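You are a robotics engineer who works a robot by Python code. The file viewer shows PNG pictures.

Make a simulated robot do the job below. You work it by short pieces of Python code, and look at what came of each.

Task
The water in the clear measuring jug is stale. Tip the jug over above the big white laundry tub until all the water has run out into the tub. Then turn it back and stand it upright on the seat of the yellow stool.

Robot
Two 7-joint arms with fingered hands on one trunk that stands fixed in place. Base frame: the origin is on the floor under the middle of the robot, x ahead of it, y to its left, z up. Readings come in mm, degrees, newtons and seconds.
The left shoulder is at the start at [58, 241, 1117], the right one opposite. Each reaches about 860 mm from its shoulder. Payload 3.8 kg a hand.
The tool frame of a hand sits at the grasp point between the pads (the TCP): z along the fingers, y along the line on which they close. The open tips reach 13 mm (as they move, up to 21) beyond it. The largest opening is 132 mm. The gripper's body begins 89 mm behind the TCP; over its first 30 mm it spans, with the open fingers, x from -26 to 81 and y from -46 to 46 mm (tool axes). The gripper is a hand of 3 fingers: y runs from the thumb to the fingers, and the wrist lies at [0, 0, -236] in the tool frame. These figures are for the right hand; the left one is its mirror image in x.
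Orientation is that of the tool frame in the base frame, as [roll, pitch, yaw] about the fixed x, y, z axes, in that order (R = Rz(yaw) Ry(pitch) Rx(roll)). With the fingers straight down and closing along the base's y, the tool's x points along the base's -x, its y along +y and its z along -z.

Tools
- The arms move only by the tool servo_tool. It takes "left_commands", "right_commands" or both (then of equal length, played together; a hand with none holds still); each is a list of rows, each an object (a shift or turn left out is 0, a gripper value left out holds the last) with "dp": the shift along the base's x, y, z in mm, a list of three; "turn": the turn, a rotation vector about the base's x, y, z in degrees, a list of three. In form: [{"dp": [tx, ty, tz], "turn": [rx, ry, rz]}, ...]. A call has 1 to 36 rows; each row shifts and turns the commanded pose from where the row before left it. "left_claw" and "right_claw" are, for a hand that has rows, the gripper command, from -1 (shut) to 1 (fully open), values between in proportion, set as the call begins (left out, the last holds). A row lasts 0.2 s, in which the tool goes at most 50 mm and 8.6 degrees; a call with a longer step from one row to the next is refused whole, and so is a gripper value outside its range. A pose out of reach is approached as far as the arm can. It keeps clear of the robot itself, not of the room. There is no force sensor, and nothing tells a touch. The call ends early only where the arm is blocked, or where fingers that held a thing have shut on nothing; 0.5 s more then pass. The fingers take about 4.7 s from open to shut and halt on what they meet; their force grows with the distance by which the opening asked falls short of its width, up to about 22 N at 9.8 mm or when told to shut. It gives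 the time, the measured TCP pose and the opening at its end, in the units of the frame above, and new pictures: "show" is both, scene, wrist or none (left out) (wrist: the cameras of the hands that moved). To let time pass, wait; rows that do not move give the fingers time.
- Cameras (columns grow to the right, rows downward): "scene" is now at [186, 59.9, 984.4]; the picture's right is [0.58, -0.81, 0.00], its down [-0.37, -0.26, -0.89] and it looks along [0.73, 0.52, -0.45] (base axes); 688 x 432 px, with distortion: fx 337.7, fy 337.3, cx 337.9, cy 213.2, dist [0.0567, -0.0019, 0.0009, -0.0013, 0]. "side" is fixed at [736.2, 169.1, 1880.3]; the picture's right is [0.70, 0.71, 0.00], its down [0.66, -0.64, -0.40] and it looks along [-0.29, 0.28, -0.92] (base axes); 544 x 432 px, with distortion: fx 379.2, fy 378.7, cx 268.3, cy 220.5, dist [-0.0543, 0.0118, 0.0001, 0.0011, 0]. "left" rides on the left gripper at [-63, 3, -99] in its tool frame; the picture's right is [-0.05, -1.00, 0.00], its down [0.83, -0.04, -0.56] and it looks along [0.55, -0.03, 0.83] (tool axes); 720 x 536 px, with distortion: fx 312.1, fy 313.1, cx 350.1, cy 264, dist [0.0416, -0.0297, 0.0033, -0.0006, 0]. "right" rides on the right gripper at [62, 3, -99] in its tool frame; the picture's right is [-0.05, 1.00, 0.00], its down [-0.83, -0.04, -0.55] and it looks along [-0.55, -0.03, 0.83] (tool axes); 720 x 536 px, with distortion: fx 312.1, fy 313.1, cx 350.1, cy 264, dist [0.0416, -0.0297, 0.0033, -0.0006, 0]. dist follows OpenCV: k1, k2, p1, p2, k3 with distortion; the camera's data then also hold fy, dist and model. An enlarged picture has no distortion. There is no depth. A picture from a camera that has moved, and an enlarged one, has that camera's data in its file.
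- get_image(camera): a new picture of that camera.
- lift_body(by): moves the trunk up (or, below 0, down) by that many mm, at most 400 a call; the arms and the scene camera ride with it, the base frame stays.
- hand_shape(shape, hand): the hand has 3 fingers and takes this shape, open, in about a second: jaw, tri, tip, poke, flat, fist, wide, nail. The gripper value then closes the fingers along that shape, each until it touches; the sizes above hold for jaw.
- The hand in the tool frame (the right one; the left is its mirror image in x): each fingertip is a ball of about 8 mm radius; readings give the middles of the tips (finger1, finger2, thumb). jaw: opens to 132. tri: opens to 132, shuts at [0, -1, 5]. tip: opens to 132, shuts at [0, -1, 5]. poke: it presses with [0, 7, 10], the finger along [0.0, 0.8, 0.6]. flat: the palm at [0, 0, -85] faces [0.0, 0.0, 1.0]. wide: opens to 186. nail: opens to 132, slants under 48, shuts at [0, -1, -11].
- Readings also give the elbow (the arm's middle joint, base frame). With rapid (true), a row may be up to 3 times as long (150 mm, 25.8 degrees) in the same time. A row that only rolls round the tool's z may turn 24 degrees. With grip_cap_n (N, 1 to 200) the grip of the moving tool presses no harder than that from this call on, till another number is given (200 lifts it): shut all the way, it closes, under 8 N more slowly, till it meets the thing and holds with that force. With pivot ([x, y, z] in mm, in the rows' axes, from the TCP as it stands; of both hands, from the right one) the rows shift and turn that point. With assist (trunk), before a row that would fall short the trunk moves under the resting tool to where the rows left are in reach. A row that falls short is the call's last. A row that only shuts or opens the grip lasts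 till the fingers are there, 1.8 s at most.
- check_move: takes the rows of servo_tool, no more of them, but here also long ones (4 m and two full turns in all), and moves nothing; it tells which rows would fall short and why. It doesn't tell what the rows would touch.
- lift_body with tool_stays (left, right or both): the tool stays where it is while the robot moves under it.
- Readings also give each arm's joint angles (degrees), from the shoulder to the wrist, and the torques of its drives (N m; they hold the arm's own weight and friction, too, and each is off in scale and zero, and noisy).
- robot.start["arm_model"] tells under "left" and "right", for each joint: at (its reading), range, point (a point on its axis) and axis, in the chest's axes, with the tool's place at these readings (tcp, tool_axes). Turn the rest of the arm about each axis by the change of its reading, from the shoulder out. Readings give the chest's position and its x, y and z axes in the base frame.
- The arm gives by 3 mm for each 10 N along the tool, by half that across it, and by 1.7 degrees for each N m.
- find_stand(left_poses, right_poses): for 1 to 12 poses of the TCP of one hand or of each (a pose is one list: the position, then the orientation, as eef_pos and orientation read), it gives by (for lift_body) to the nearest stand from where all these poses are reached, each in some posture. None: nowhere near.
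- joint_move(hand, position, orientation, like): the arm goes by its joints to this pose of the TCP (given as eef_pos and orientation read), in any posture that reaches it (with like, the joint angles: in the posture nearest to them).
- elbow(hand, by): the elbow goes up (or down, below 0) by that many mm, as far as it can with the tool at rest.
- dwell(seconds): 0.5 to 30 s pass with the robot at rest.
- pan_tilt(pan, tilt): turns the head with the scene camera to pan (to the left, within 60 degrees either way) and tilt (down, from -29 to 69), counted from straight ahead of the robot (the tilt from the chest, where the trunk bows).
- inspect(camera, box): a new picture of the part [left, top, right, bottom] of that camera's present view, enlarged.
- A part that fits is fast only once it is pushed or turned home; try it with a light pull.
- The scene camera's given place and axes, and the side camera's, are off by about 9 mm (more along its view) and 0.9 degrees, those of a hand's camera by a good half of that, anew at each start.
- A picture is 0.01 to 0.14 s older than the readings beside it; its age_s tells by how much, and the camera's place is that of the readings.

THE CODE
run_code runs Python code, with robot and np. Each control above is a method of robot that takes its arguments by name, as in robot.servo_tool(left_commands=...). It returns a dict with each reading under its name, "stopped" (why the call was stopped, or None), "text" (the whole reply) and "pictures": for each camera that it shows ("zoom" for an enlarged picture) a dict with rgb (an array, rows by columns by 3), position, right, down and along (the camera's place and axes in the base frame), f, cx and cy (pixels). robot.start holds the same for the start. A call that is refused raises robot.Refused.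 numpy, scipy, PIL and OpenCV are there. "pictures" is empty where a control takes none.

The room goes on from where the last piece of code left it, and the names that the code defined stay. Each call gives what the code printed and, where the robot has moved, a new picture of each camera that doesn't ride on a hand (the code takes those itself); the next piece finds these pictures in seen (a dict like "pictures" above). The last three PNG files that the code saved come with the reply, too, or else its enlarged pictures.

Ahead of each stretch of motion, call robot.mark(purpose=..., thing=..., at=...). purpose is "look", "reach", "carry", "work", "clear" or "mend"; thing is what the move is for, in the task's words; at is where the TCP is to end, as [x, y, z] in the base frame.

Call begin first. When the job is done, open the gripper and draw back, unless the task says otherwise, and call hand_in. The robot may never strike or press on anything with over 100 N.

Request:
begin()

```text
The code runs in /workdir/runs/start0.
t: 0.0
left_eef_pos: [276.6, 340.6, 1150.6]
left_orientation: [179.9, 0.0, -180.0]
left_grip_width: 131.9
left_shape: jaw
left_fingertips: [[-12.1, 74.0, 5.1], [11.3, 73.7, 5.0], [0.8, -75.4, 4.2]]
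left_joint angles: [41.3, 110.5, 25.7, 119.9, -46.6, 115.2, -36.8]
left_joint torques: [6.21, 9.94, 4.44, -3.7, -0.12, -0.09, 0.08]
left_elbow: [102.5, 535.1, 1242.6]
right_eef_pos: [438.9, 8.4, 1097.4]
right_orientation: [180.0, -0.1, 179.9]
right_grip_width: 131.9
right_shape: jaw
right_fingertips: [[12.2, 73.7, 4.4], [-12.0, 74.5, 5.4], [0.3, -75.4, 4.2]]
right_joint angles: [128.8, 40.9, -70.0, 89.7, 112.3, -100.8, -9.3]
right_joint torques: [15.74, 4.77, 5.2, -1.48, 0.09, 0.0, 0.01]
right_elbow: [364.9, -273.3, 1269.2]
trunk travel left (down, up): [-421.0, 60.0]
chest position: [24.8, -0.2, 1124.8]
chest axes: [[0.9359, 0.0002, -0.3523], [-0.0002, 1.0, 0.0], [0.3523, 0.0001, 0.9359]]
head pan, tilt: [35.5, 26.7]
at 0 s; pictures: scene, side
```

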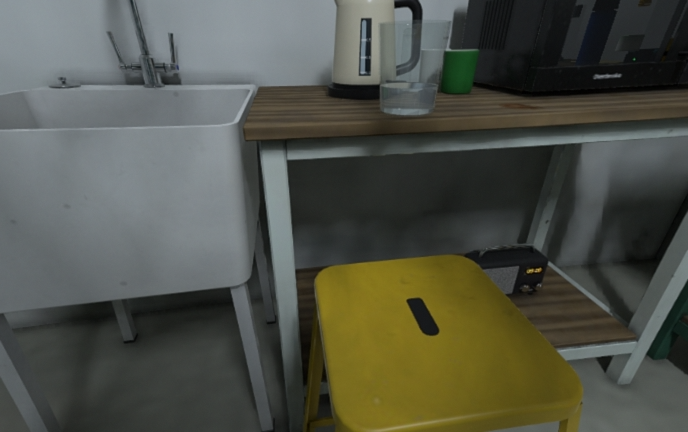

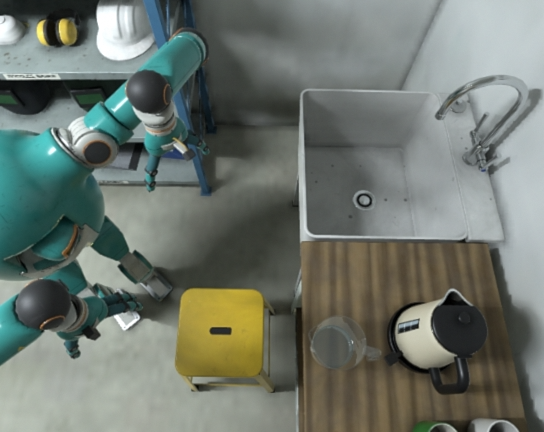

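```python
print(robot.start.keys())
print(robot.start['arm_model'])
for k,v in robot.start['pictures'].items():
    print(k,{a:b for a,b in v.items() if a!='rgb'})
z1=robot.inspect(camera='scene',box=[330,0,490,130])
z2=robot.inspect(camera='side',box=[290,290,410,390])
print(z1['text'])
print({a:b for a,b in z1['pictures']['zoom'].items() if a!='rgb'})
```

```text
dict_keys(['stopped', 'text', 't', 'left_eef_pos', 'left_orientation', 'left_grip_width', 'left_shape', 'left_fingertips', 'left_joint angles', 'left_joint torques', 'left_elbow', 'right_eef_pos', 'right_orientation', 'right_grip_width', 'right_shape', 'right_fingertips', 'right_joint angles', 'right_joint torques', 'right_elbow', 'trunk travel left (down, up)', 'chest position', 'chest axes', 'head pan, tilt', 'pictures', 'arm_model'])
{'left': {'at': [41.26, 110.47, 25.75, 119.91, -46.61, 115.16, -36.77], 'range': [[-66.0, 170.0], [-23.0, 147.0], [-147.0, 147.0], [2.0, 144.0], [-164.0, 164.0], [-115.0, 115.0], [-172.0, 172.0]], 'point': [[20.0, 173.9, 0.0], [33.5, 241.4, 4.8], [29.8, 332.4, 37.3], [32.9, 536.1, 139.0], [71.7, 486.8, 216.4], [144.2, 339.9, 335.4], [163.5, 340.0, 283.9]], 'axis': [[0.0, -0.9553, -0.2955], [0.7518, -0.1949, 0.63], [0.0377, -0.9411, -0.3361], [0.9196, 0.1643, -0.3569], [-0.3578, 0.7254, -0.5879], [0.7497, 0.5986, 0.2823], [-0.3518, -0.0009, 0.9361]], 'slides': [False, False, False, False, False, False, False], 'tcp': [227.3, 340.2, 114.2], 'tool_axes': [[-0.9361, 0.0001, -0.3518], [-0.0003, 1.0, 0.0009], [0.3518, 0.0009, -0.9361]]}, 'right': {'at': [128.83, 40.87, -69.95, 89.67, 112.29, -100.76, -9.3], 'range': [[-66.0, 170.0], [-23.0, 147.0], [-147.0, 147.0], [2.0, 144.0], [-164.0, 164.0], [-115.0, 115.0], [-172.0, 172.0]], 'point': [[20.0, -173.9, 0.0], [35.9, -233.1, 31.7],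 [104.9, -253.8, 96.2], [268.2, -273.4, 253.5], [297.2, -187.5, 295.2], [314.0, 8.7, 341.9], [333.4, 8.7, 290.4]], 'axis': [[0.0, -0.9553, 0.2955], [0.627, -0.2302, -0.7442], [0.7134, -0.214, 0.6673], [-0.6963, -0.1092, 0.7094], [0.083, 0.9695, 0.2307], [0.9237, -0.1617, 0.3472], [0.3518, 0.0, -0.9361]], 'slides': [False, False, False, False, False, False, False], 'tcp': [397.2, 8.7, 120.7], 'tool_axes': [[-0.9361, 0.0, -0.3518], [0.0, 1.0, 0.0], [0.3518, 0.0, -0.9361]]}}
scene {'position': array([186. ,  59.9, 984.4]), 'right': array([ 0.5813, -0.8137,  0.    ]), 'down': array([-0.3653, -0.2609, -0.8936]), 'along': array([ 0.7271,  0.5194, -0.4489]), 'f': 337.7, 'cx': 337.9, 'cy': 213.2, 'fy': 337.3, 'dist': array([ 0.0567, -0.0019,  0.0009, -0.0013,  0.    ]), 'model': 'radial', 'age_s': 0.028}
right {'position': array([ 375.4,   12. , 1196.7]), 'right': array([ 5.060e-02,  9.988e-01, -8.000e-04]), 'down': array([ 0.8309, -0.0417,  0.5549]), 'along': array([ 0.5541, -0.0287, -0.8319]), 'f': 312.1, 'cx': 350.1, 'cy': 264.0, 'fy': 313.1, 'dist': array([ 0.0416, -0.0297,  0.0033, -0.0006,  0.    ]), 'model': 'radial', 'age_s': 0.024}
left {'position': array([ 341.7,  342.7, 1250.4]), 'right': array([ 0.0518, -0.9986, -0.0018]), 'down': array([-0.8301, -0.044 ,  0.5559]), 'along': array([-0.5553, -0.0273, -0.8312]), 'f': 312.1, 'cx': 350.1, 'cy': 264.0, 'fy': 313.1, 'dist': array([ 0.0416, -0.0297,  0.0033, -0.0006,  0.    ]), 'model': 'radial', 'age_s': 0.022}
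side {'position': array([ 736.2,  169.1, 1880.3]), 'right': array([0.6992, 0.715 , 0.    ]), 'down': array([ 0.6555, -0.641 , -0.3993]), 'along': array([-0.2855,  0.2792, -0.9168]), 'f': 379.2, 'cx': 268.3, 'cy': 220.5, 'fy': 378.7, 'dist': array([-0.0543,  0.0118,  0.0001,  0.0011,  0.    ]), 'model': 'radial', 'age_s': 0.041}
3.41 times; it has an f, cx and cy of its own
{'position': array([186. ,  59.9, 984.4]), 'right': array([ 0.5813, -0.8137,  0.    ]), 'down': array([-0.3653, -0.2609, -0.8936]), 'along': array([ 0.7271,  0.5194, -0.4489]), 'f': 1152.2, 'cx': 100.9, 'cy': 714.1, 'age_s': 0.028}
at 0 s; pictures: 002_zoom.png, 003_zoom.png
```

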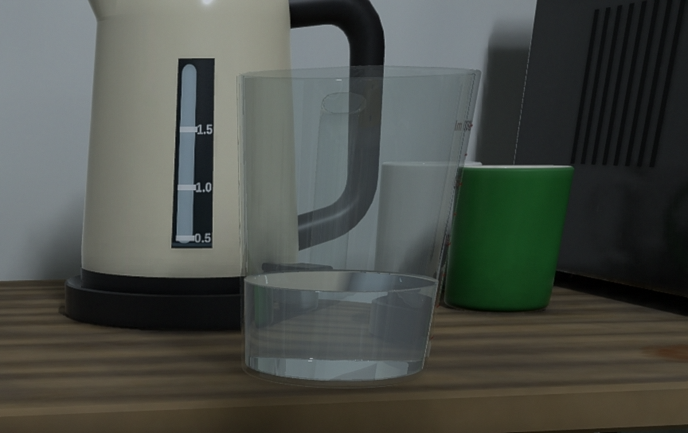

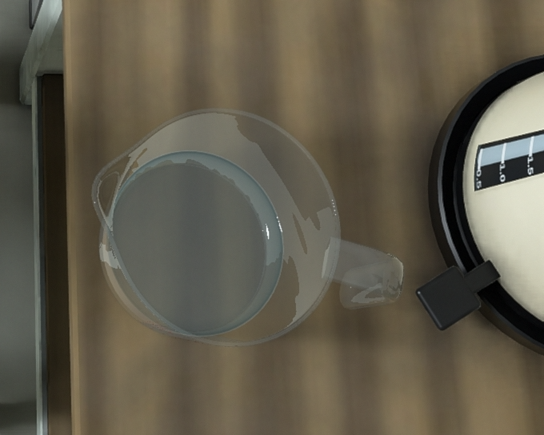

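```python
import cv2
from PIL import Image
from scipy.spatial.transform import Rotation as Rot
P0=robot.start['pictures']
def K(p): return np.array([[p['f'],0,p['cx']],[0,p.get('fy',p['f']),p['cy']],[0,0,1.]])
def D(p): return np.array(p.get('dist',np.zeros(5)),float)
def ray(p,u,v):
    n=cv2.undistortPoints(np.array([[[u,v]]],float),K(p),D(p))[0,0]
    d=n[0]*np.array(p['right'])+n[1]*np.array(p['down'])+np.array(p['along'])
    return np.array(p['position'],float),d/np.linalg.norm(d)
def onz(p,u,v,z):
    o,d=ray(p,u,v); return o+d*(z-o[2])/d[2]
def proj(p,X):
    X=np.atleast_2d(np.array(X,float))-p['position']
    c=np.stack([X@p['right'],X@p['down'],X@p['along']],1)
    return cv2.projectPoints(c,np.zeros(3),np.zeros(3),K(p),D(p))[0][:,0]
def tri(*obs):
    A=np.zeros((3,3));b=np.zeros(3);R=[]
    for p,u,v in obs:
        o,d=ray(p,u,v);M=np.eye(3)-np.outer(d,d);A+=M;b+=M@o;R.append((o,M))
    X=np.linalg.solve(A,b)
    return X.round(1),[round(float(np.linalg.norm(M@(X-o))),1) for o,M in R]
def save(p,name,s=1,box=None):
    im=Image.fromarray(p['rgb'] if isinstance(p,dict) else p)
    if box: im=im.crop(box)
    if s!=1: im=im.resize((int(im.width*s),int(im.height*s)),Image.LANCZOS)
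    im.save(name)
np.set_printoptions(precision=1,suppress=True)
sc,sd=P0['scene'],P0['side']
Z1=z1['pictures']['zoom'];Z2=z2['pictures']['zoom']
print('table corner near',tri((sc,244,124),(sd,301,242)))
print('table far',tri((sc,258,87),(sd,489,244)))
print('stool slot',tri((sc,422.5,316),(sd,220.5,331)))
print('water centre',tri((Z1,340,280),(Z2,197,243)))
print('rim centre',tri((Z1,360,72),(Z2,220,227)))
print('handle top',tri((Z1,342,102),(Z2,375,268)))
save(sc,'a.png',2);save(sd,'b.png',2)
save(np.hstack([P0['left']['rgb'],P0['right']['rgb']]),'c.png')
```

```text
table corner near (array([536.6, 493.8, 871.3]), [3.0, 3.0])
table far (array([920.3, 879. , 865.8]), [2.9, 2.9])
stool slot (array([523.1, 167.6, 665.7]), [2.1, 2.1])
water centre (array([787.5, 337.6, 916.2]), [3.4, 3.4])
rim centre (array([ 785.4,  335.2, 1012.6]), [2.9, 2.9])
handle top (array([ 856.2,  378.1, 1001.7]), [4.4, 4.4])
at 0 s; pictures: a.png, b.png, c.png
```

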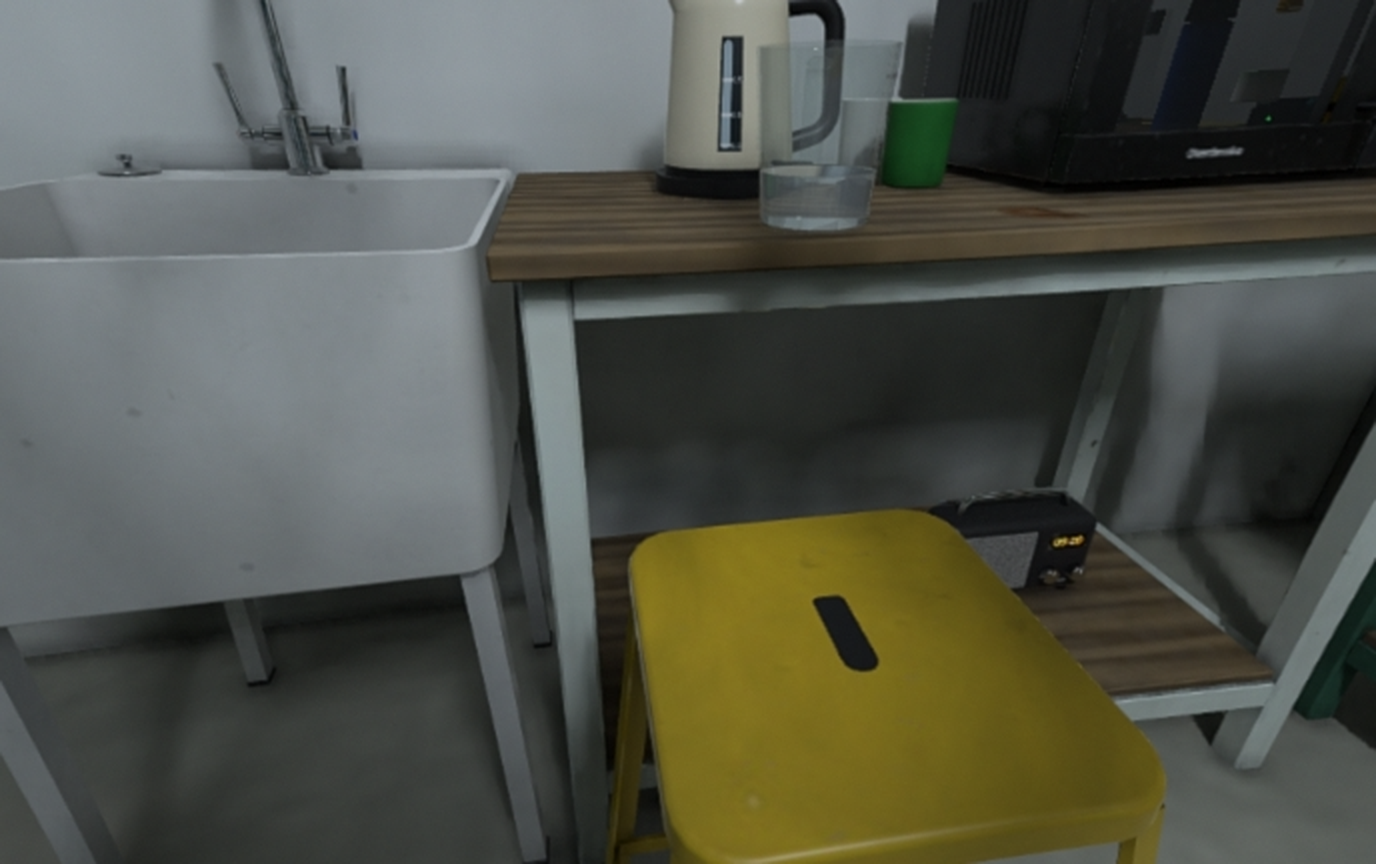

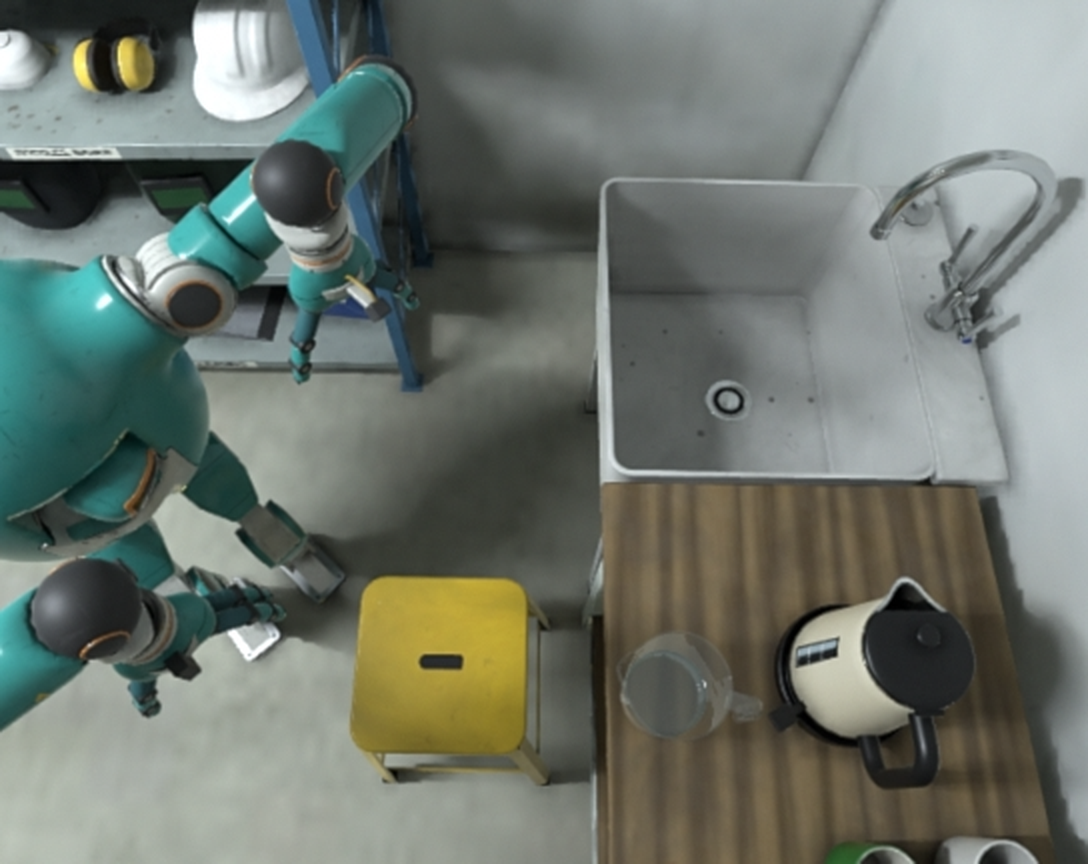

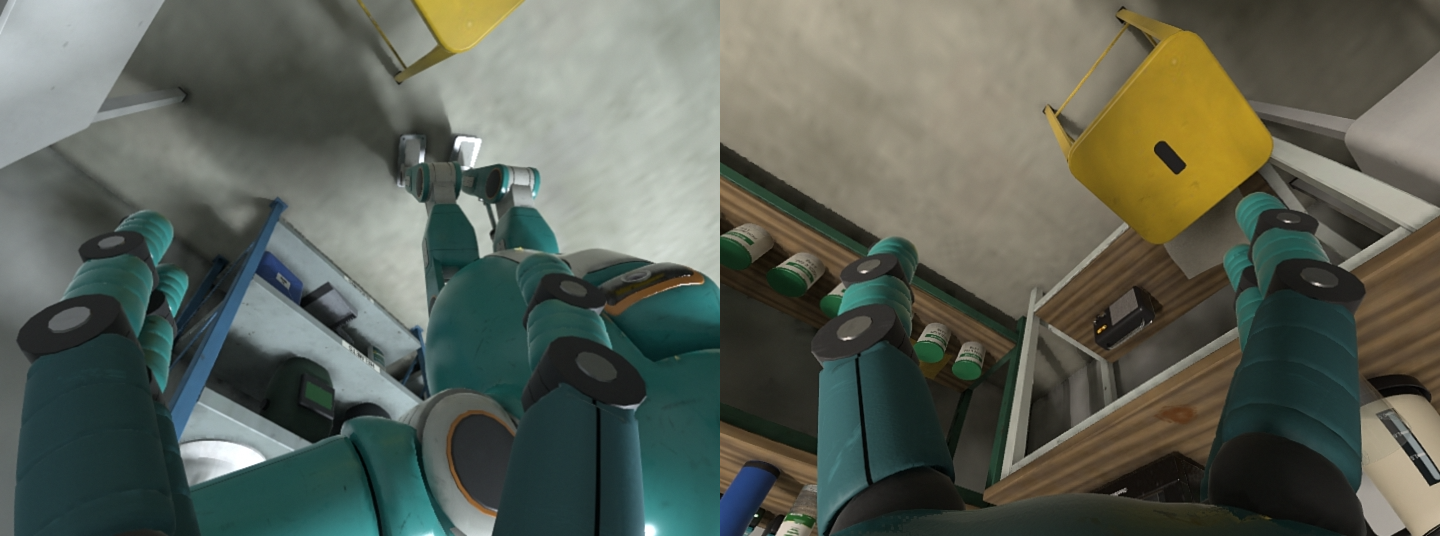

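```python
pr=P0['right']; pl=P0['left']
print('slot 3',tri((sc,422.5,316),(sd,220.5,331),(pr,1170-720,157)),tri((sc,422.5,316),(pr,450,157)))
for n,(u,v) in dict(nl=(608,182),fl=(866,186),fr=(934,478),nr=(612,470),).items(): print('tub',n,onz(sd,u/2,v/2,875))
print('tub near corner',tri((sc,236,124),(sd,305.5,236)))
print('faucet tip',onz(sd,440,117,1100),'base',tri((sc,153,86),(sd,470,158)))
for n,(u,v) in dict(a=(365,577),b=(527,579),c=(528,755),d=(349,752)).items(): print('stool',n,onz(sd,u/2,v/2,665))
for n,(u,v) in dict(top=(218,108),bot=(228,346),r=(340,215),l=(99,240),spout=(93,188),h=(403,275)).items(): print('rim',n,onz(Z2,u,v,1012))
print('kettle',onz(sd,458,326,1110),onz(sd,387,335,885))
a=robot.inspect(camera='side',box=[120,100,230,200])
b=robot.inspect(camera='side',box=[40,270,160,370])
c=robot.inspect(camera='scene',box=[365,10,470,122])
```

```text
slot 3 (array([523.6, 168.2, 666.3]), [2.7, 1.6, 1.6]) (array([524.8, 168. , 665. ]), [2.1, 2.1])
tub nl [162.2 901.2 875. ]
tub fl [ 476.6 1216.8  875. ]
tub fr [862.9 842.1 875. ]
tub nr [530.4 520.4 875. ]
tub near corner (array([534.7, 514.7, 869.9]), [5.6, 5.6])
faucet tip [ 594.5  928.8 1100. ] base (array([ 718.5, 1083.2,  870.2]), [4.7, 4.7])
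stool a [335.2 170.2 665. ]
stool b [521.6 357.1 665. ]
stool c [714.4 172.1 665. ]
stool d [524.9 -18.  665. ]
rim top [ 743.4  382.8 1012. ]
rim bot [ 825.   297.9 1012. ]
rim r [ 823.8  387.  1012. ]
rim l [ 744.9  288.7 1012. ]
rim spout [ 725.1  305.3 1012. ]
rim h [ 865.2  387.3 1012. ]
kettle [ 927.1  513.9 1110. ] [865.9 465.5 885. ]
at 0 s; pictures: 004_zoom.png, 005_zoom.png, 006_zoom.png
```

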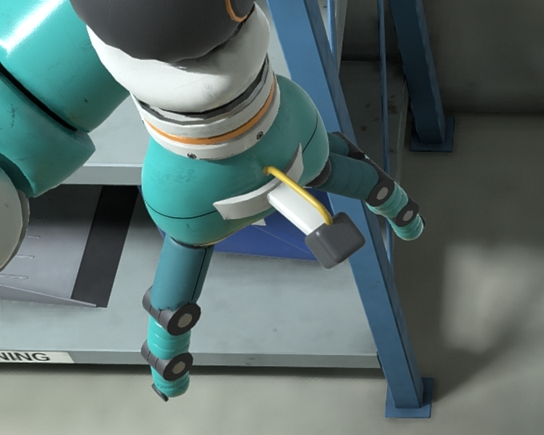

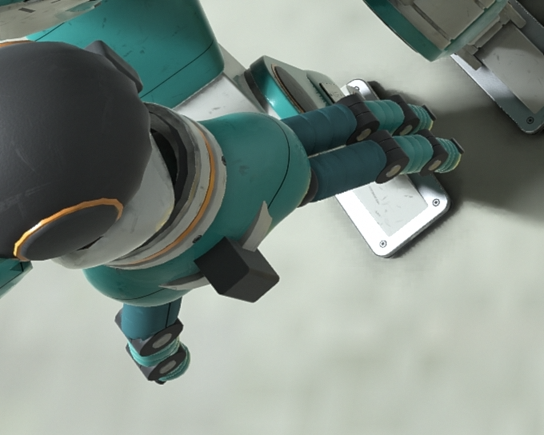

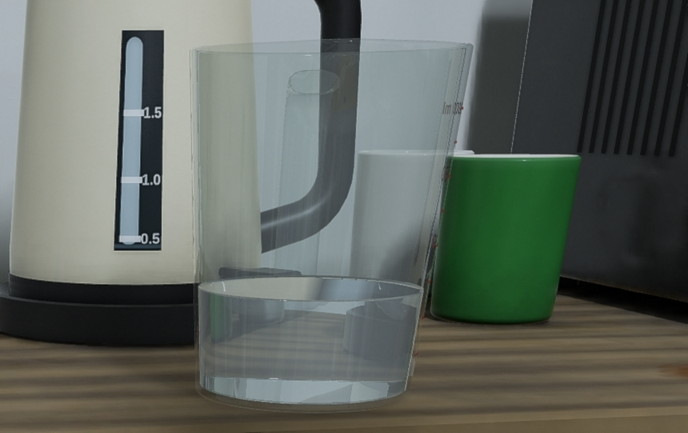

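```python
from scipy.optimize import least_squares
Z3=c['pictures']['zoom']
def circ(cx,cy,z,r,n=360):
    t=np.linspace(0,2*np.pi,n);return np.stack([cx+r*np.cos(t),cy+r*np.sin(t),np.full(n,z)],1)
def dcurve(p,C,pts):
    q=proj(p,C);return [np.min(np.linalg.norm(q-np.array(x),axis=1)) for x in pts]
def res(x):
    cx,cy,zb,rb,zt,rt,zw,rw=x
    r=[]
    r+=dcurve(Z3,circ(cx,cy,zt,rt,2000),[(190,50),(474,44),(330,39)])
    r+=dcurve(Z3,circ(cx,cy,zb,rb,2000),[(196,392),(409,390),(300,412),(240,408),(370,406)])
    r+=dcurve(Z3,circ(cx,cy,zw,rw,2000),[(198,288),(421,289),(310,300),(310,277)])
    r+=dcurve(Z2,circ(cx,cy,zt,rt,2000),[(218,108),(228,346),(340,215),(99,250),(305,145),(305,310),(140,320)])
    r+=dcurve(Z2,circ(cx,cy,zw,rw,2000),[(190,151),(284,243),(200,336),(111,240)])
    return r
s=least_squares(res,[786,336,870,49,1012,60,916,50],diff_step=1e-4);print(s.x,np.round(s.fun,1))
cx,cy,zb,rb,zt,rt,zw,rw=s.x
ims=[]
for p in (Z3,Z2):
    im=p['rgb'].copy()
    for C in (circ(cx,cy,zt,rt,60),circ(cx,cy,zb,rb,60),circ(cx,cy,zw,rw,60)):
        for u,v in proj(p,C): cv2.circle(im,(int(round(u)),int(round(v))),1,(255,0,0),-1)
    ims.append(im[:432])
save(np.hstack(ims),'a.png')

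AM=robot.start['arm_model']
def fk(q,hand='left',chest=None,full=False):
    m=AM[hand]; R=np.eye(3);t=np.zeros(3);pts=[]
    for i in range(7):
        a=np.array(m['axis'][i]);a/=np.linalg.norm(a);p=np.array(m['point'][i])
        pts.append(R@p+t)
        Ri=Rot.from_rotvec(a*np.radians(q[i]-m['at'][i])).as_matrix()
        t=R@(p-Ri@p)+t;R=R@Ri
    P=R@np.array(m['tcp'])+t;RR=R@np.array(m['tool_axes']).T
    cp,ca=chest or (np.array(robot.start['chest position']),np.array(robot.start['chest axes']).T)
    if full: return cp+ca@P,ca@RR,[cp+ca@p for p in pts]
    return cp+ca@P,ca@RR
print(fk(AM['left']['at'],full=True))
def Rg(az,down=0,roll=0):
    R0=np.array([[0,0,1.],[0,1,0],[-1,0,0]])
    return Rot.from_euler('z',az,degrees=True).as_matrix()@Rot.from_euler('y',down,degrees=True).as_matrix()@R0@Rot.from_euler('z',roll,degrees=True).as_matrix()
import warnings;warnings.filterwarnings('ignore')
def eul(R): return Rot.from_matrix(R).as_euler('xyz',degrees=True)
def pose(p,R): return [float(x) for x in list(p)+list(eul(R))]
for az in (-60,-45,-30,-15,0,15,30):
  for dn in (1,15):
    r=robot.find_stand(left_poses=[pose([786,336,945],Rg(az,dn))]);print(az,dn,r['text'])
```

```text
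[ 783.4  337.8  871.9   54.5 1012.1   61.4  916.8   51.1] [ 0.1  5.   0.6  5.5  0.5  2.9  2.6  0.1  1.9  7.4  1.2  2.8  2.4  8.2
  4.2  3.9  3.8  8.1  2.3  0.3  4.3  3.  10.3]
(array([ 277.7,  340.1, 1151.6]), array([[-1., -0., -0.],
       [-0.,  1.,  0.],
       [ 0.,  0., -1.]]), [array([  43.5,  173.7, 1117.8]), array([  57.8,  241.2, 1117.5]), array([  65.8,  332.2, 1149.2]), array([ 104.5,  535.9, 1243.3]), array([ 168. ,  486.6, 1302.1]), array([ 277.9,  339.8, 1387.9]), array([ 277.8,  339.9, 1332.9])])
-60 1 by: None
-60 15 by: None
-45 1 by: -300.0
-45 15 by: None
-30 1 by: -300.0
-30 15 by: -200.0
-15 1 by: -100.0
-15 15 by: -200.0
0 1 by: -100.0
0 15 by: -100.0
15 1 by: -100.0
15 15 by: -100.0
30 1 by: -100.0
30 15 by: -200.0
at 0 s; pictures: scene, side, a.png
```

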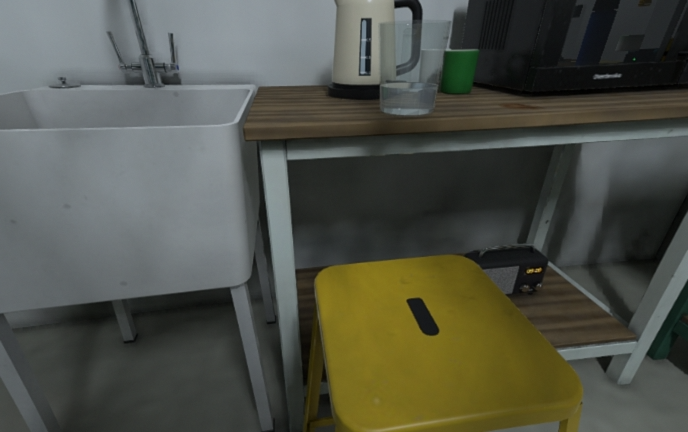

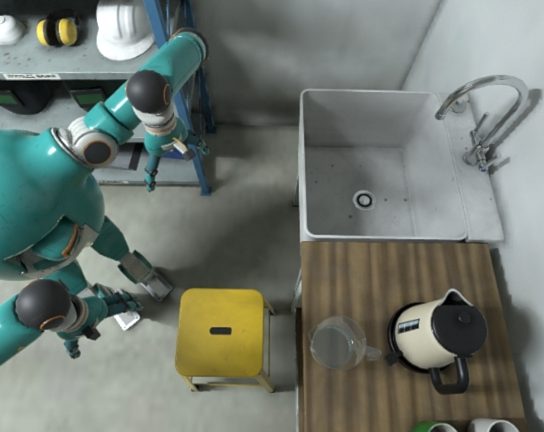

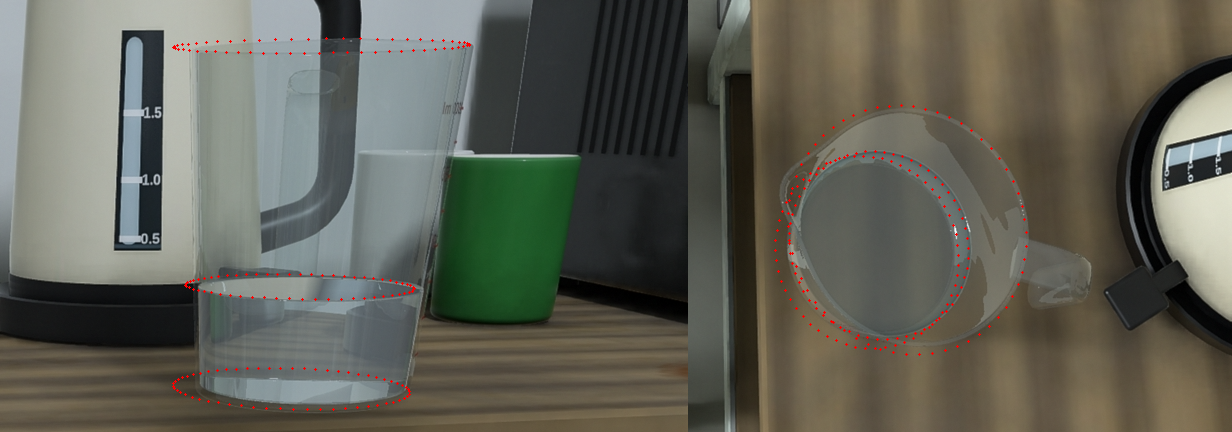

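```python
def uv(u,v,z): return np.array([(u-v)/2**.5,(u+v)/2**.5,z])
print('blue post foot',onz(sd,206,193,0),onz(sd,211,131,0),tri((sd,206,193),(pl,279,203)))
print('tub centre', uv(975,256,872))
for az,dn in ((-5,8),(-15,8),(-20,8),(-25,8),(-30,8),(-30,3),(-40,3)):
    G=[pose([789,335,939],Rg(az,dn)),pose([780,340,1000],Rg(az,dn))]
    pour=[pose(uv(900,290,1010),Rg(50,dn,r)) for r in (0,60)]+[pose(uv(900,290,1010),Rg(50,0,125))]
    pl_=[pose([524,168,733],Rg(-20,dn))]
    print(az,dn,[robot.find_stand(left_poses=x)['text'] for x in (G,pour,pl_,G+pour+pl_)])
print(Rg(0,0,90))
```

```text
blue post foot [-213.4  609.9    0. ] [-515.9  907.5    0. ] (array([-117. ,  571.6,  189.7]), [6.2, 6.2])
tub centre [508.4 870.4 872. ]
-5 8 ['by: -100.0', 'by: 0.0', 'by: 0.0', 'by: -100.0']
-15 8 ['by: -200.0', 'by: 0.0', 'by: 0.0', 'by: -100.0']
-20 8 ['by: -200.0', 'by: 0.0', 'by: 0.0', 'by: -200.0']
-25 8 ['by: -200.0', 'by: 0.0', 'by: 0.0', 'by: -200.0']
-30 8 ['by: -200.0', 'by: 0.0', 'by: 0.0', 'by: -200.0']
-30 3 ['by: -200.0', 'by: 0.0', 'by: 0.0', 'by: -200.0']
-40 3 ['by: -200.0', 'by: 0.0', 'by: 0.0', 'by: -200.0']
[[ 0.  0.  1.]
 [ 1.  0.  0.]
 [-0.  1.  0.]]
at 0 s; pictures: scene, side
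```

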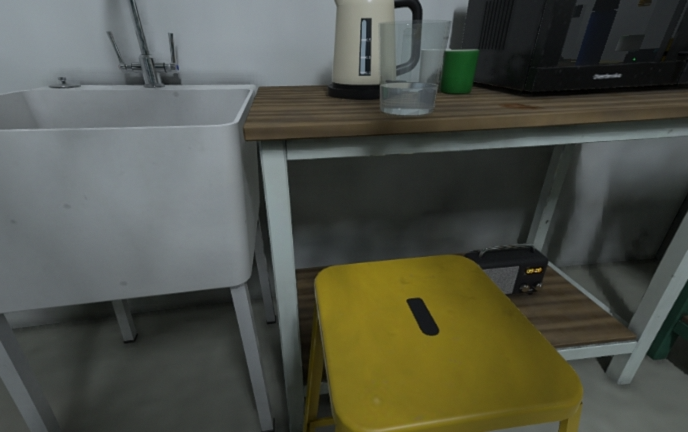

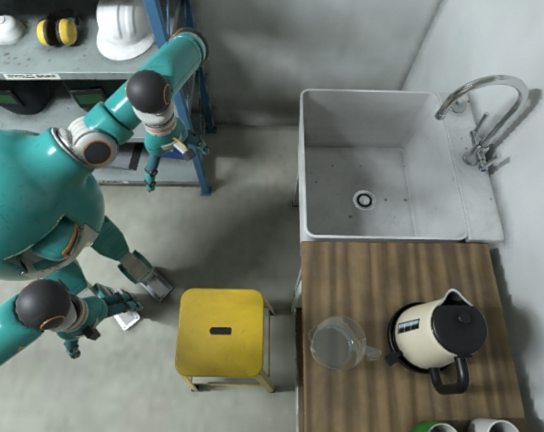

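```python
a=robot.inspect(camera='left',box=[330,0,620,290])
b=robot.inspect(camera='side',box=[0,180,290,410])
print('stool foot',onz(pl,400,80,0),'feet',onz(pl,412,137,0),onz(pl,467,137,0),onz(sd,165,292,0))
```

```text
stool foot [274.9 169.4   0. ] feet [94.  97.9  0. ] [ 104.1 -108.6    0. ] [68.  95.7  0. ]
at 0 s; pictures: 051_zoom.png, 052_zoom.png
```

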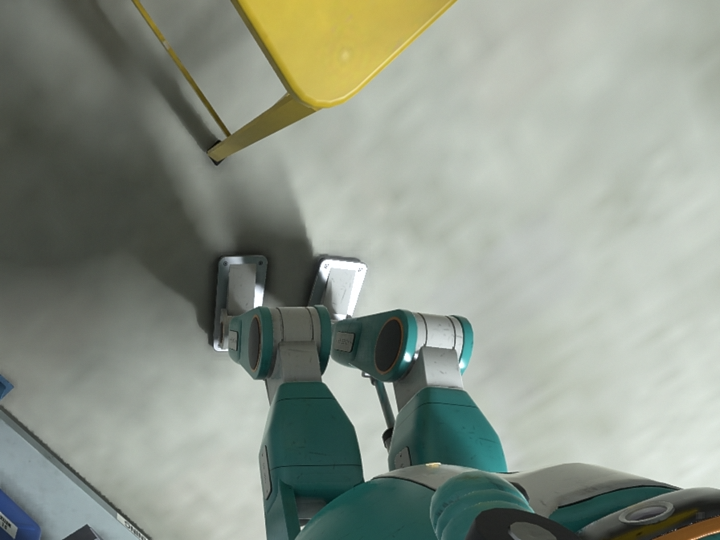

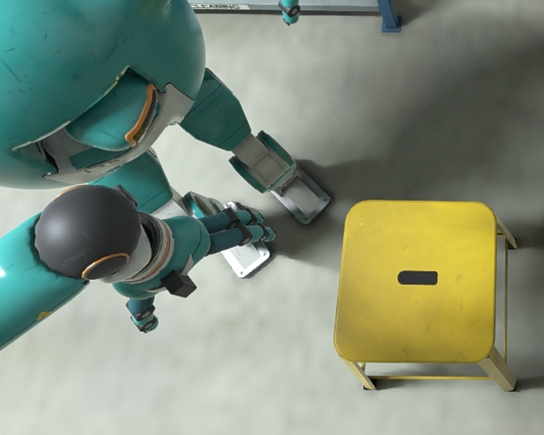

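```python
robot.mark(purpose='reach',thing='clear measuring jug',at=[789,335,939])
r=robot.lift_body(by=-170);print(r['text'])
```

```text
t: 2.7
left_eef_pos: [313.8, 341.2, 921.9]
left_orientation: [179.8, -14.4, 180.0]
left_grip_width: 131.9
left_shape: jaw
left_fingertips: [[-12.1, 74.0, 5.1], [11.3, 73.7, 5.0], [0.8, -75.4, 4.2]]
left_joint angles: [41.9, 110.6, 25.4, 119.9, -46.5, 115.3, -36.8]
left_joint torques: [6.33, 10.35, 4.96, -2.41, -0.05, -0.05, 0.09]
left_elbow: [169.6, 538.8, 1054.7]
right_eef_pos: [438.9, 8.7, 928.0]
right_orientation: [180.0, 0.0, 179.9]
right_grip_width: 131.9
right_shape: jaw
right_fingertips: [[12.2, 73.7, 4.4], [-12.0, 74.5, 5.4], [0.3, -75.4, 4.2]]
right_joint angles: [131.6, 38.4, -51.3, 97.3, 104.3, -115.3, 3.5]
right_joint torques: [14.8, 3.32, 4.58, -0.47, 0.01, -0.08, -0.07]
right_elbow: [426.1, -260.9, 1029.3]
trunk travel left (down, up): [-251.0, 230.0]
chest position: [62.7, -1.0, 957.3]
chest axes: [[0.817, 0.0, -0.5767], [0.0, 1.0, 0.0], [0.5767, 0.0, 0.817]]
head pan, tilt: [35.5, 26.7]
the left hand was carried 37.0 mm aside
at 3 s; pictures: scene, side
```

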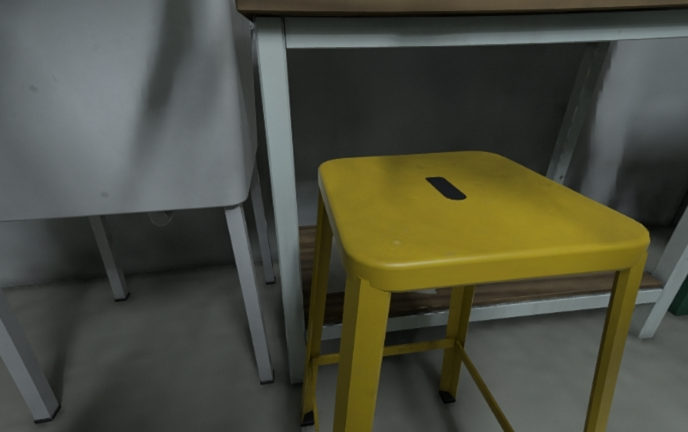

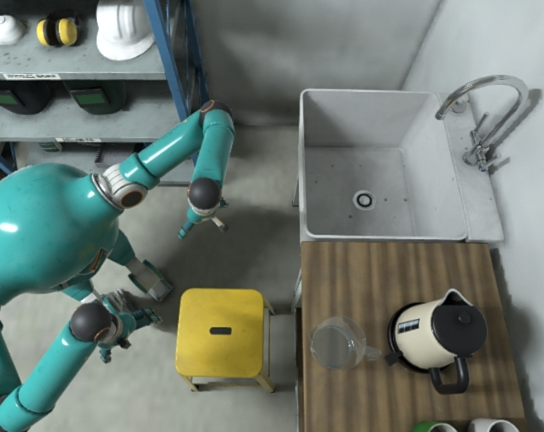

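```python
from scipy.spatial.transform import Slerp
from scipy.interpolate import PchipInterpolator, CubicSpline
def cur(r): return np.array(r['left_eef_pos'],float),Rot.from_euler('xyz',r['left_orientation'],degrees=True).as_matrix()
def torows(start,poses):
    p,R=start;rows=[]
    for q,S in poses:
        q=np.array(q,float)
        rows.append(dict(dp=[float(x) for x in q-p],turn=[float(x) for x in Rot.from_matrix(S@R.T).as_rotvec(degrees=True)]));p,R=q,S
    return rows
def stat(rows): print(len(rows),'rows; max',max(np.linalg.norm(x['dp']) for x in rows).round(1),max(np.linalg.norm(x['turn']) for x in rows).round(1))
def ease(n,a=.25):
    t=(np.arange(n)+.5)/n;v=np.minimum(1,np.minimum(t,1-t)/a);v=np.sin(v*np.pi/2)**1.5;return np.cumsum(v)/v.sum()
def path(W,n,a=.25):
    # W: rows of x,y,z,az,down,roll
    W=np.array(W,float);d=np.diff(W,axis=0);L=np.maximum(np.linalg.norm(d[:,:3],axis=1),5*np.linalg.norm(d[:,3:],axis=1))
    s=np.r_[0,np.cumsum(L)]/L.sum();X=PchipInterpolator(s,W)(ease(n,a))
    return [(x[:3],Rg(*x[3:])) for x in X]
AZ,DN=-20,8
f=Rg(AZ,DN)[:,2];G=np.array([789,335,939.]);pre=G-125*f;print(pre)
W=[list(pre)+[AZ,DN,0],list(G)+[AZ,DN,0],[780,335,990,AZ,DN,0],[650,480,1000,10,DN,0],list(uv(900,300,1000))+[50,DN,0],list(uv(900,300,1000))+[50,4,60],list(uv(900,300,1000))+[50,0,125],list(uv(900,300,1000))+[50,DN,0],[570,450,1000,15,DN,0],[550,260,920,-15,DN,0],[524,168,733,-25,DN,0]]
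c=robot.check_move(left_commands=torows(cur(r),[(w[:3],Rg(*w[3:])) for w in W]));print(c['text'])
print(seen['scene']['position'],tri((seen['scene'],446,188),(sd,220.5,331),(pr,450,157)))
```

```text
[672.7 377.3 956.4]
left hand would fall short: row 11 (row 11: joint 4, 5 at its end (1 is at the shoulder); short by 209.0 mm and 10.0 degrees; another posture of the arm reaches the last pose; with assist the robot looks for a place from which the rows are in reach)
left fingertips at the last pose, as now bent (base frame): [[562.0, 231.0, 742.0], [559.0, 232.0, 718.0], [497.0, 97.0, 730.0]]
[167.4  59.9 804.8] (array([523.8, 168.8, 661.2]), [3.2, 2.2, 3.0])
at 3 s; pictures: scene, side
```

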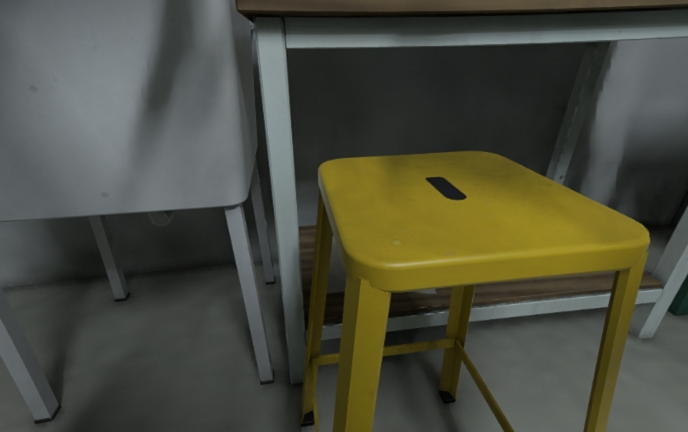

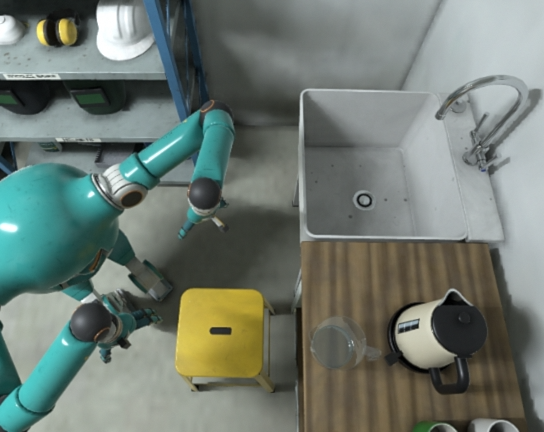

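```python
CH=(np.array(r['chest position']),np.array(r['chest axes']).T)
lo,hi=np.array(AM['left']['range']).T
def ik(q0,p,R,w=0.02):
    def e(q):
        P,S=fk(q,chest=CH);return np.r_[P-p,5*Rot.from_matrix(S@R.T).as_rotvec(degrees=True),w*(q-q0)]
    s=least_squares(e,np.clip(q0,lo+.01,hi-.01),bounds=(lo,hi),max_nfev=30);return s.x,np.linalg.norm(s.fun[:6])
def sim(q,w0,W,n=8):
    q=np.array(q,float)
    for w in W:
        w=np.array(w,float)
        for t in np.linspace(0,1,n+1)[1:]:
            x=np.array(w0)*(1-t)+w*t;q,e=ik(q,x[:3],Rg(*x[3:]))
        print(w,q,round(e,1),'elbow',fk(q,chest=CH,full=True)[2][3]);w0=w
    return q
w0=list(r['left_eef_pos'])+[0,104.4,0]
print(cur(r)[1].round(2).tolist(),Rg(0,104.4).round(2).tolist())
sim(r['left_joint angles'],w0,W)
def chk(W,r_=None):
    c=robot.check_move(left_commands=torows(cur(r_ or r),[(w[:3],Rg(*w[3:])) for w in W]));return c['text'].split('\n')[0]
for az in (-70,-55,-40,-10):
    print(az,chk(W[:-2]+[[560,260,920,az*.6,DN,0],[530,168,733,az,DN,0]]))
```

```text
[[-0.97, 0.0, -0.25], [0.0, 1.0, 0.0], [0.25, 0.0, -0.97]] [[-0.97, 0.0, -0.25], [0.0, 1.0, 0.0], [0.25, 0.0, -0.97]]
[672.7 377.3 956.4 -20.    8.    0. ] [  49.5   65.    21.9  106.  -110.8   47.   -91.1] 0.0 elbow [218.5 508.9 810.7]
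[789. 335. 939. -20.   8.   0.] [  72.9   57.2    2.4   84.4 -116.7   42.4  -98.7] 0.0 elbow [313.3 449.7 820.8]
[780. 335. 990. -20.   8.   0.] [  77.4   60.2    2.6   85.6 -116.9   47.6  -94.8] 0.0 elbow [321.9 454.8 846.4]
[ 650.  480. 1000.   10.    8.    0.] [  52.7   63.7   27.5  113.5 -146.5   66.1  -64.9] 0.0 elbow [229.8 503.7 810.9]
[ 424.3  848.5 1000.    50.     8.     0. ] [  30.4   64.    70.7   91.6 -154.1   61.9  -81.7] 0.0 elbow [129.6 533.5 808.9]
[ 424.3  848.5 1000.    50.     4.    60. ] [   5.2   68.4   68.8   92.2 -152.7   47.4 -117.8] 0.0 elbow [ 49.8 551.4 854.7]
[ 424.3  848.5 1000.    50.     0.   125. ] [ -19.8   73.5   68.9   92.4 -164.    36.2 -150.7] 0.0 elbow [  4.4 556.9 926.3]
[ 424.3  848.5 1000.    50.     8.     0. ] [  30.8   63.9   70.7   91.6 -154.2   62.1  -82.1] 0.0 elbow [131.1 533.  808.2]
[ 570.  450. 1000.   15.    8.    0.] [  46.7   61.5   33.9  132.6 -151.4   81.7  -56.7] 0.0 elbow [206.3 505.6 794.2]
[550. 260. 920. -15.   8.   0.] [  28.2   79.6   16.9  144.  -155.4   49.7  -28.8] 0.2 elbow [151.4 551.  872. ]
[524. 168. 733. -25.   8.   0.] [  22.4   34.3   -4.2  136.1 -164.    33.3  -74.9] 0.0 elbow [ 69.3 411.4 667.3]
-70 every row is in reach
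-55 every row is in reach
-40 every row is in reach
-10 left hand would fall short: row 10, 11 (row 10: joint 4, 5 at its end (1 is at the shoulder); short by 44.0 mm and 4.0 degrees; another posture of the arm reaches the last pose; with assist the robot looks for a place from which the rows are in reach)
at 3 s; pictures: scene, side
```

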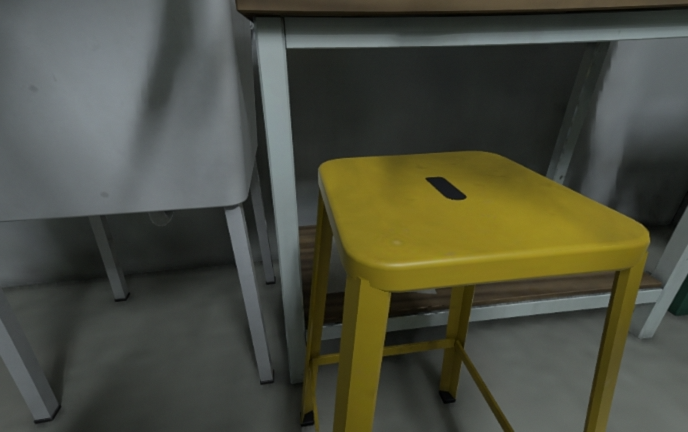

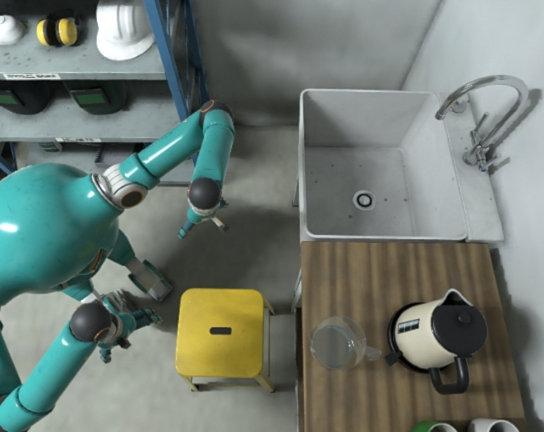

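```python
G=np.array([786,336,939.]);pre=G-125*f
rows=torows(cur(r),path([w0,[500,372,952,-11,50,0],list(pre)+[AZ,DN,0]],17));stat(rows)
c=robot.check_move(left_commands=rows);print(c['text'])
if 'every row' in c['text']:
    robot.mark(purpose='reach',thing='clear measuring jug',at=[789,335,939])
    r=robot.servo_tool(left_commands=rows,left_claw=1,show='wrist');print(r['text'])
    L1=r['pictures']['left'];save(L1,'a.png',2)
```

```text
17 rows; max 29.7 7.4
every row is in reach
left fingertips at the last pose, as now bent (base frame): [[703.0, 444.0, 965.0], [699.0, 445.0, 942.0], [649.0, 305.0, 954.0]]
t: 6.4
left_eef_pos: [672.3, 378.0, 954.7]
left_orientation: [179.5, 82.2, 159.4]
left_grip_width: 131.9
left_shape: jaw
left_fingertips: [[-12.1, 74.0, 5.1], [11.3, 73.7, 5.0], [0.8, -75.4, 4.2]]
left_joint angles: [50.9, 61.5, 23.7, 106.4, -112.0, 50.3, -93.2]
left_joint torques: [10.81, 11.9, 5.82, 4.14, -0.18, -0.83, 0.04]
left_elbow: [225.9, 498.8, 794.6]
right_eef_pos: [438.6, 7.5, 927.0]
right_orientation: [180.0, -0.1, 179.9]
right_grip_width: 131.9
right_shape: jaw
right_fingertips: [[12.2, 73.7, 4.4], [-12.0, 74.5, 5.4], [0.3, -75.4, 4.2]]
right_joint angles: [131.5, 38.3, -51.3, 97.3, 104.3, -115.3, 3.4]
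right_joint torques: [15.47, 3.72, 4.96, -0.23, 0.05, -0.06, 0.01]
right_elbow: [425.0, -259.6, 1030.0]
left joints allow a turn about the tool's z of: [170.0, -320.0]
trunk travel left (down, up): [-251.0, 230.0]
chest position: [63.0, -1.0, 957.2]
chest axes: [[0.8168, 0.0, -0.5769], [0.0, 1.0, 0.0], [0.5769, 0.0, 0.8168]]
head pan, tilt: [35.5, 26.7]
at 6 s; pictures: scene, side, a.png
```

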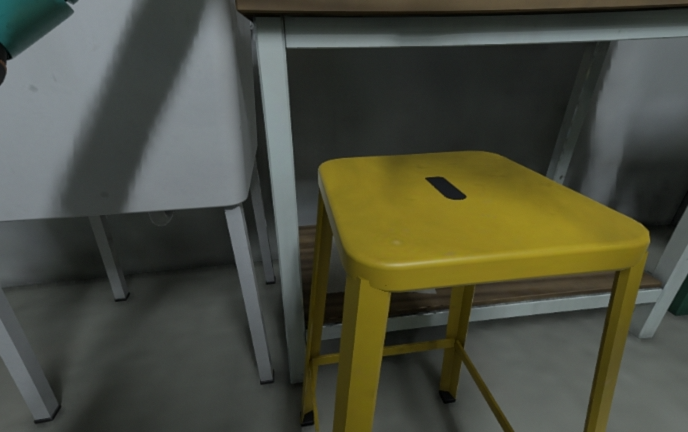

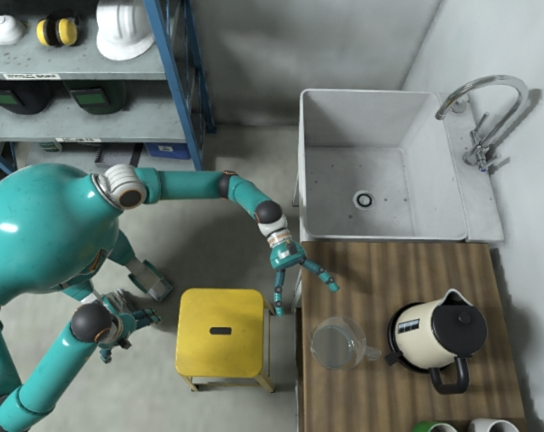

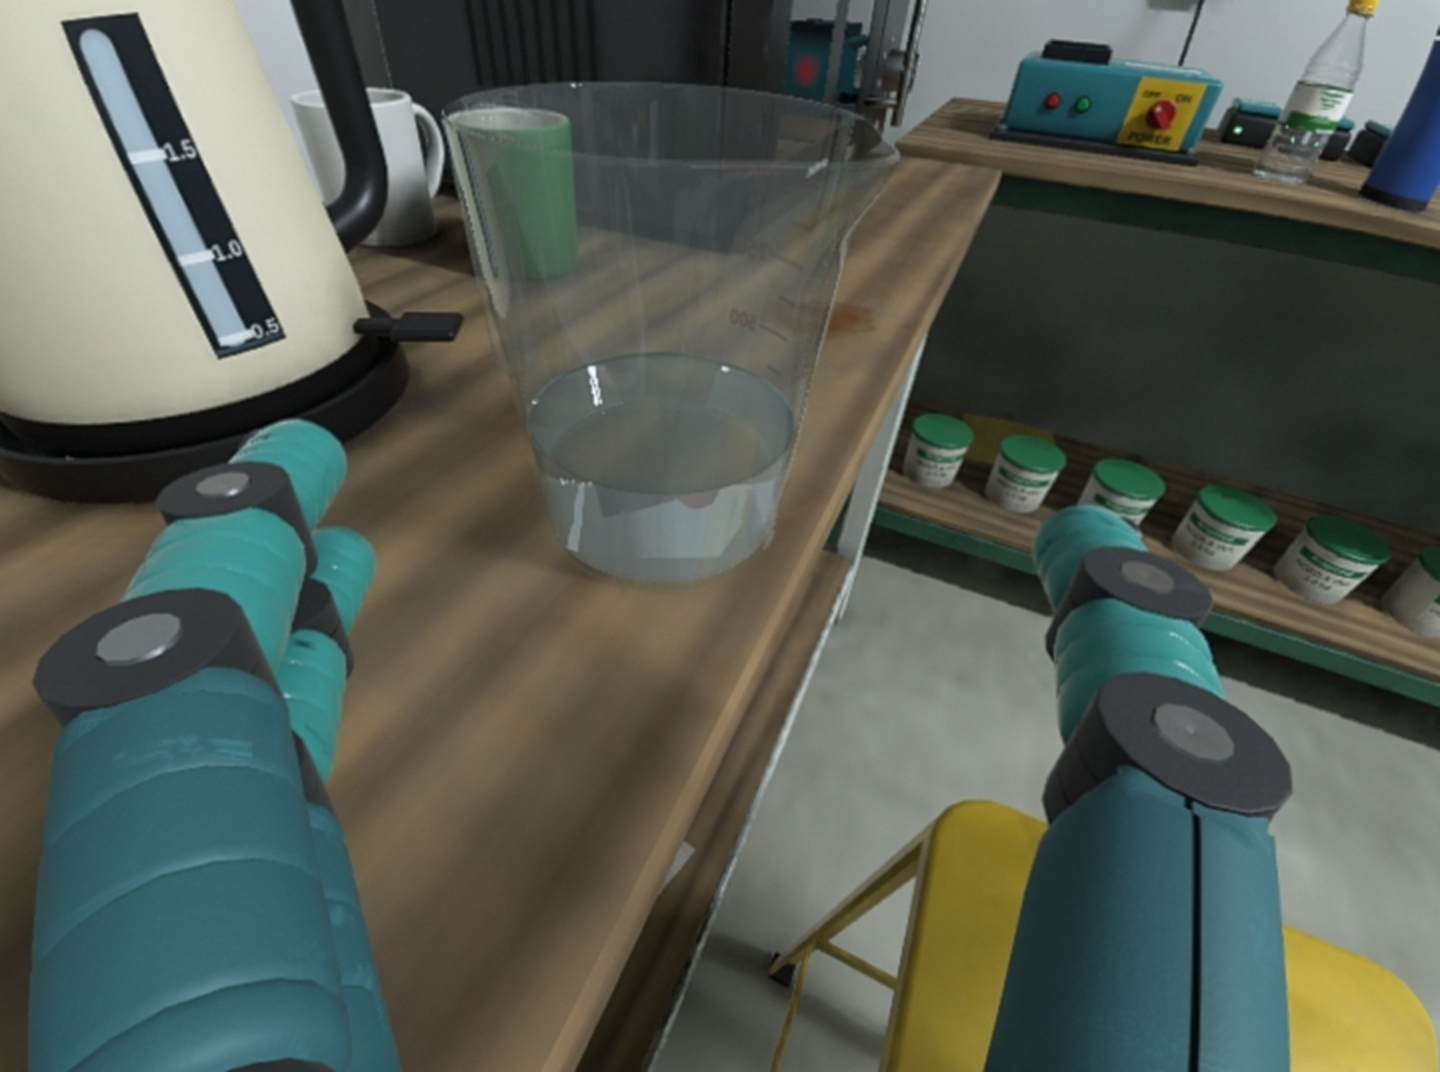

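```python
p,R=cur(r)
tips=np.array([p+R@np.array(t) for t in r['left_fingertips']]);print(tips,proj(L1,tips)*2)
h=lambda pts:[((u+.5)/2-.5,(v+.5)/2-.5) for u,v in pts]
def res2(x):
    cx,cy,zb,rb,zt,zw,rw=x;rt=58.5
    return dcurve(L1,circ(cx,cy,zt,rt,4000),h([(442,112),(480,92),(570,83),(660,82),(760,91),(820,103),(600,158),(700,168)]))+dcurve(L1,circ(cx,cy,zw,rw,4000),h([(527,420),(660,353),(795,425),(660,492),(570,370),(750,375),(740,484),(570,473)]))+dcurve(L1,circ(cx,cy,zb,rb,4000),h([(665,585),(600,573),(730,573),(562,547),(768,545)]))+[(rb-48.5)]
s=least_squares(res2,[786,336,871,48,1012,916,49],diff_step=1e-4);print(s.x,np.round(s.fun,1))
z=robot.inspect(camera='side',box=[255,245,405,385]);Z4=z['pictures']['zoom']
im=Z4['rgb'].copy()
for u,v in proj(Z4,tips): cv2.circle(im,(int(round(u)),int(round(v))),2,(255,0,0),-1)
for u,v in proj(Z4,circ(s.x[0],s.x[1],s.x[4],58.5,60)): cv2.circle(im,(int(round(u)),int(round(v))),1,(255,0,0),-1)
save(im,'a.png',2)
im=L1['rgb'].copy()
for C in (tips,circ(s.x[0],s.x[1],s.x[4],58.5,60),circ(s.x[0],s.x[1],s.x[2],s.x[3],40),circ(s.x[0],s.x[1],s.x[5],s.x[6],40)):
  for u,v in proj(L1,C): cv2.circle(im,(int(round(u)),int(round(v))),1,(255,0,0),-1)
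save(im,'b.png',2)
z=robot.inspect(camera='left',box=[190,20,480,310]);save(z['pictures']['zoom'],'c.png',1.5)
```

```text
[[704.  445.2 966.1]
 [700.8 446.  942.9]
 [650.2 305.8 953.2]] [[ 285.2  424.5]
 [ 323.1  532.8]
 [1075.3  524. ]]
[ 782.1  348.9  866.1   48.5 1001.3  908.    48.9] [0.3 0.6 0.4 0.8 1.  0.4 0.4 1.1 1.3 0.2 0.3 1.3 0.3 1.3 0.4 0.2 0.1 0.2
 0.5 0.7 0.5 0. ]
at 6 s; pictures: a.png, b.png, c.png
```

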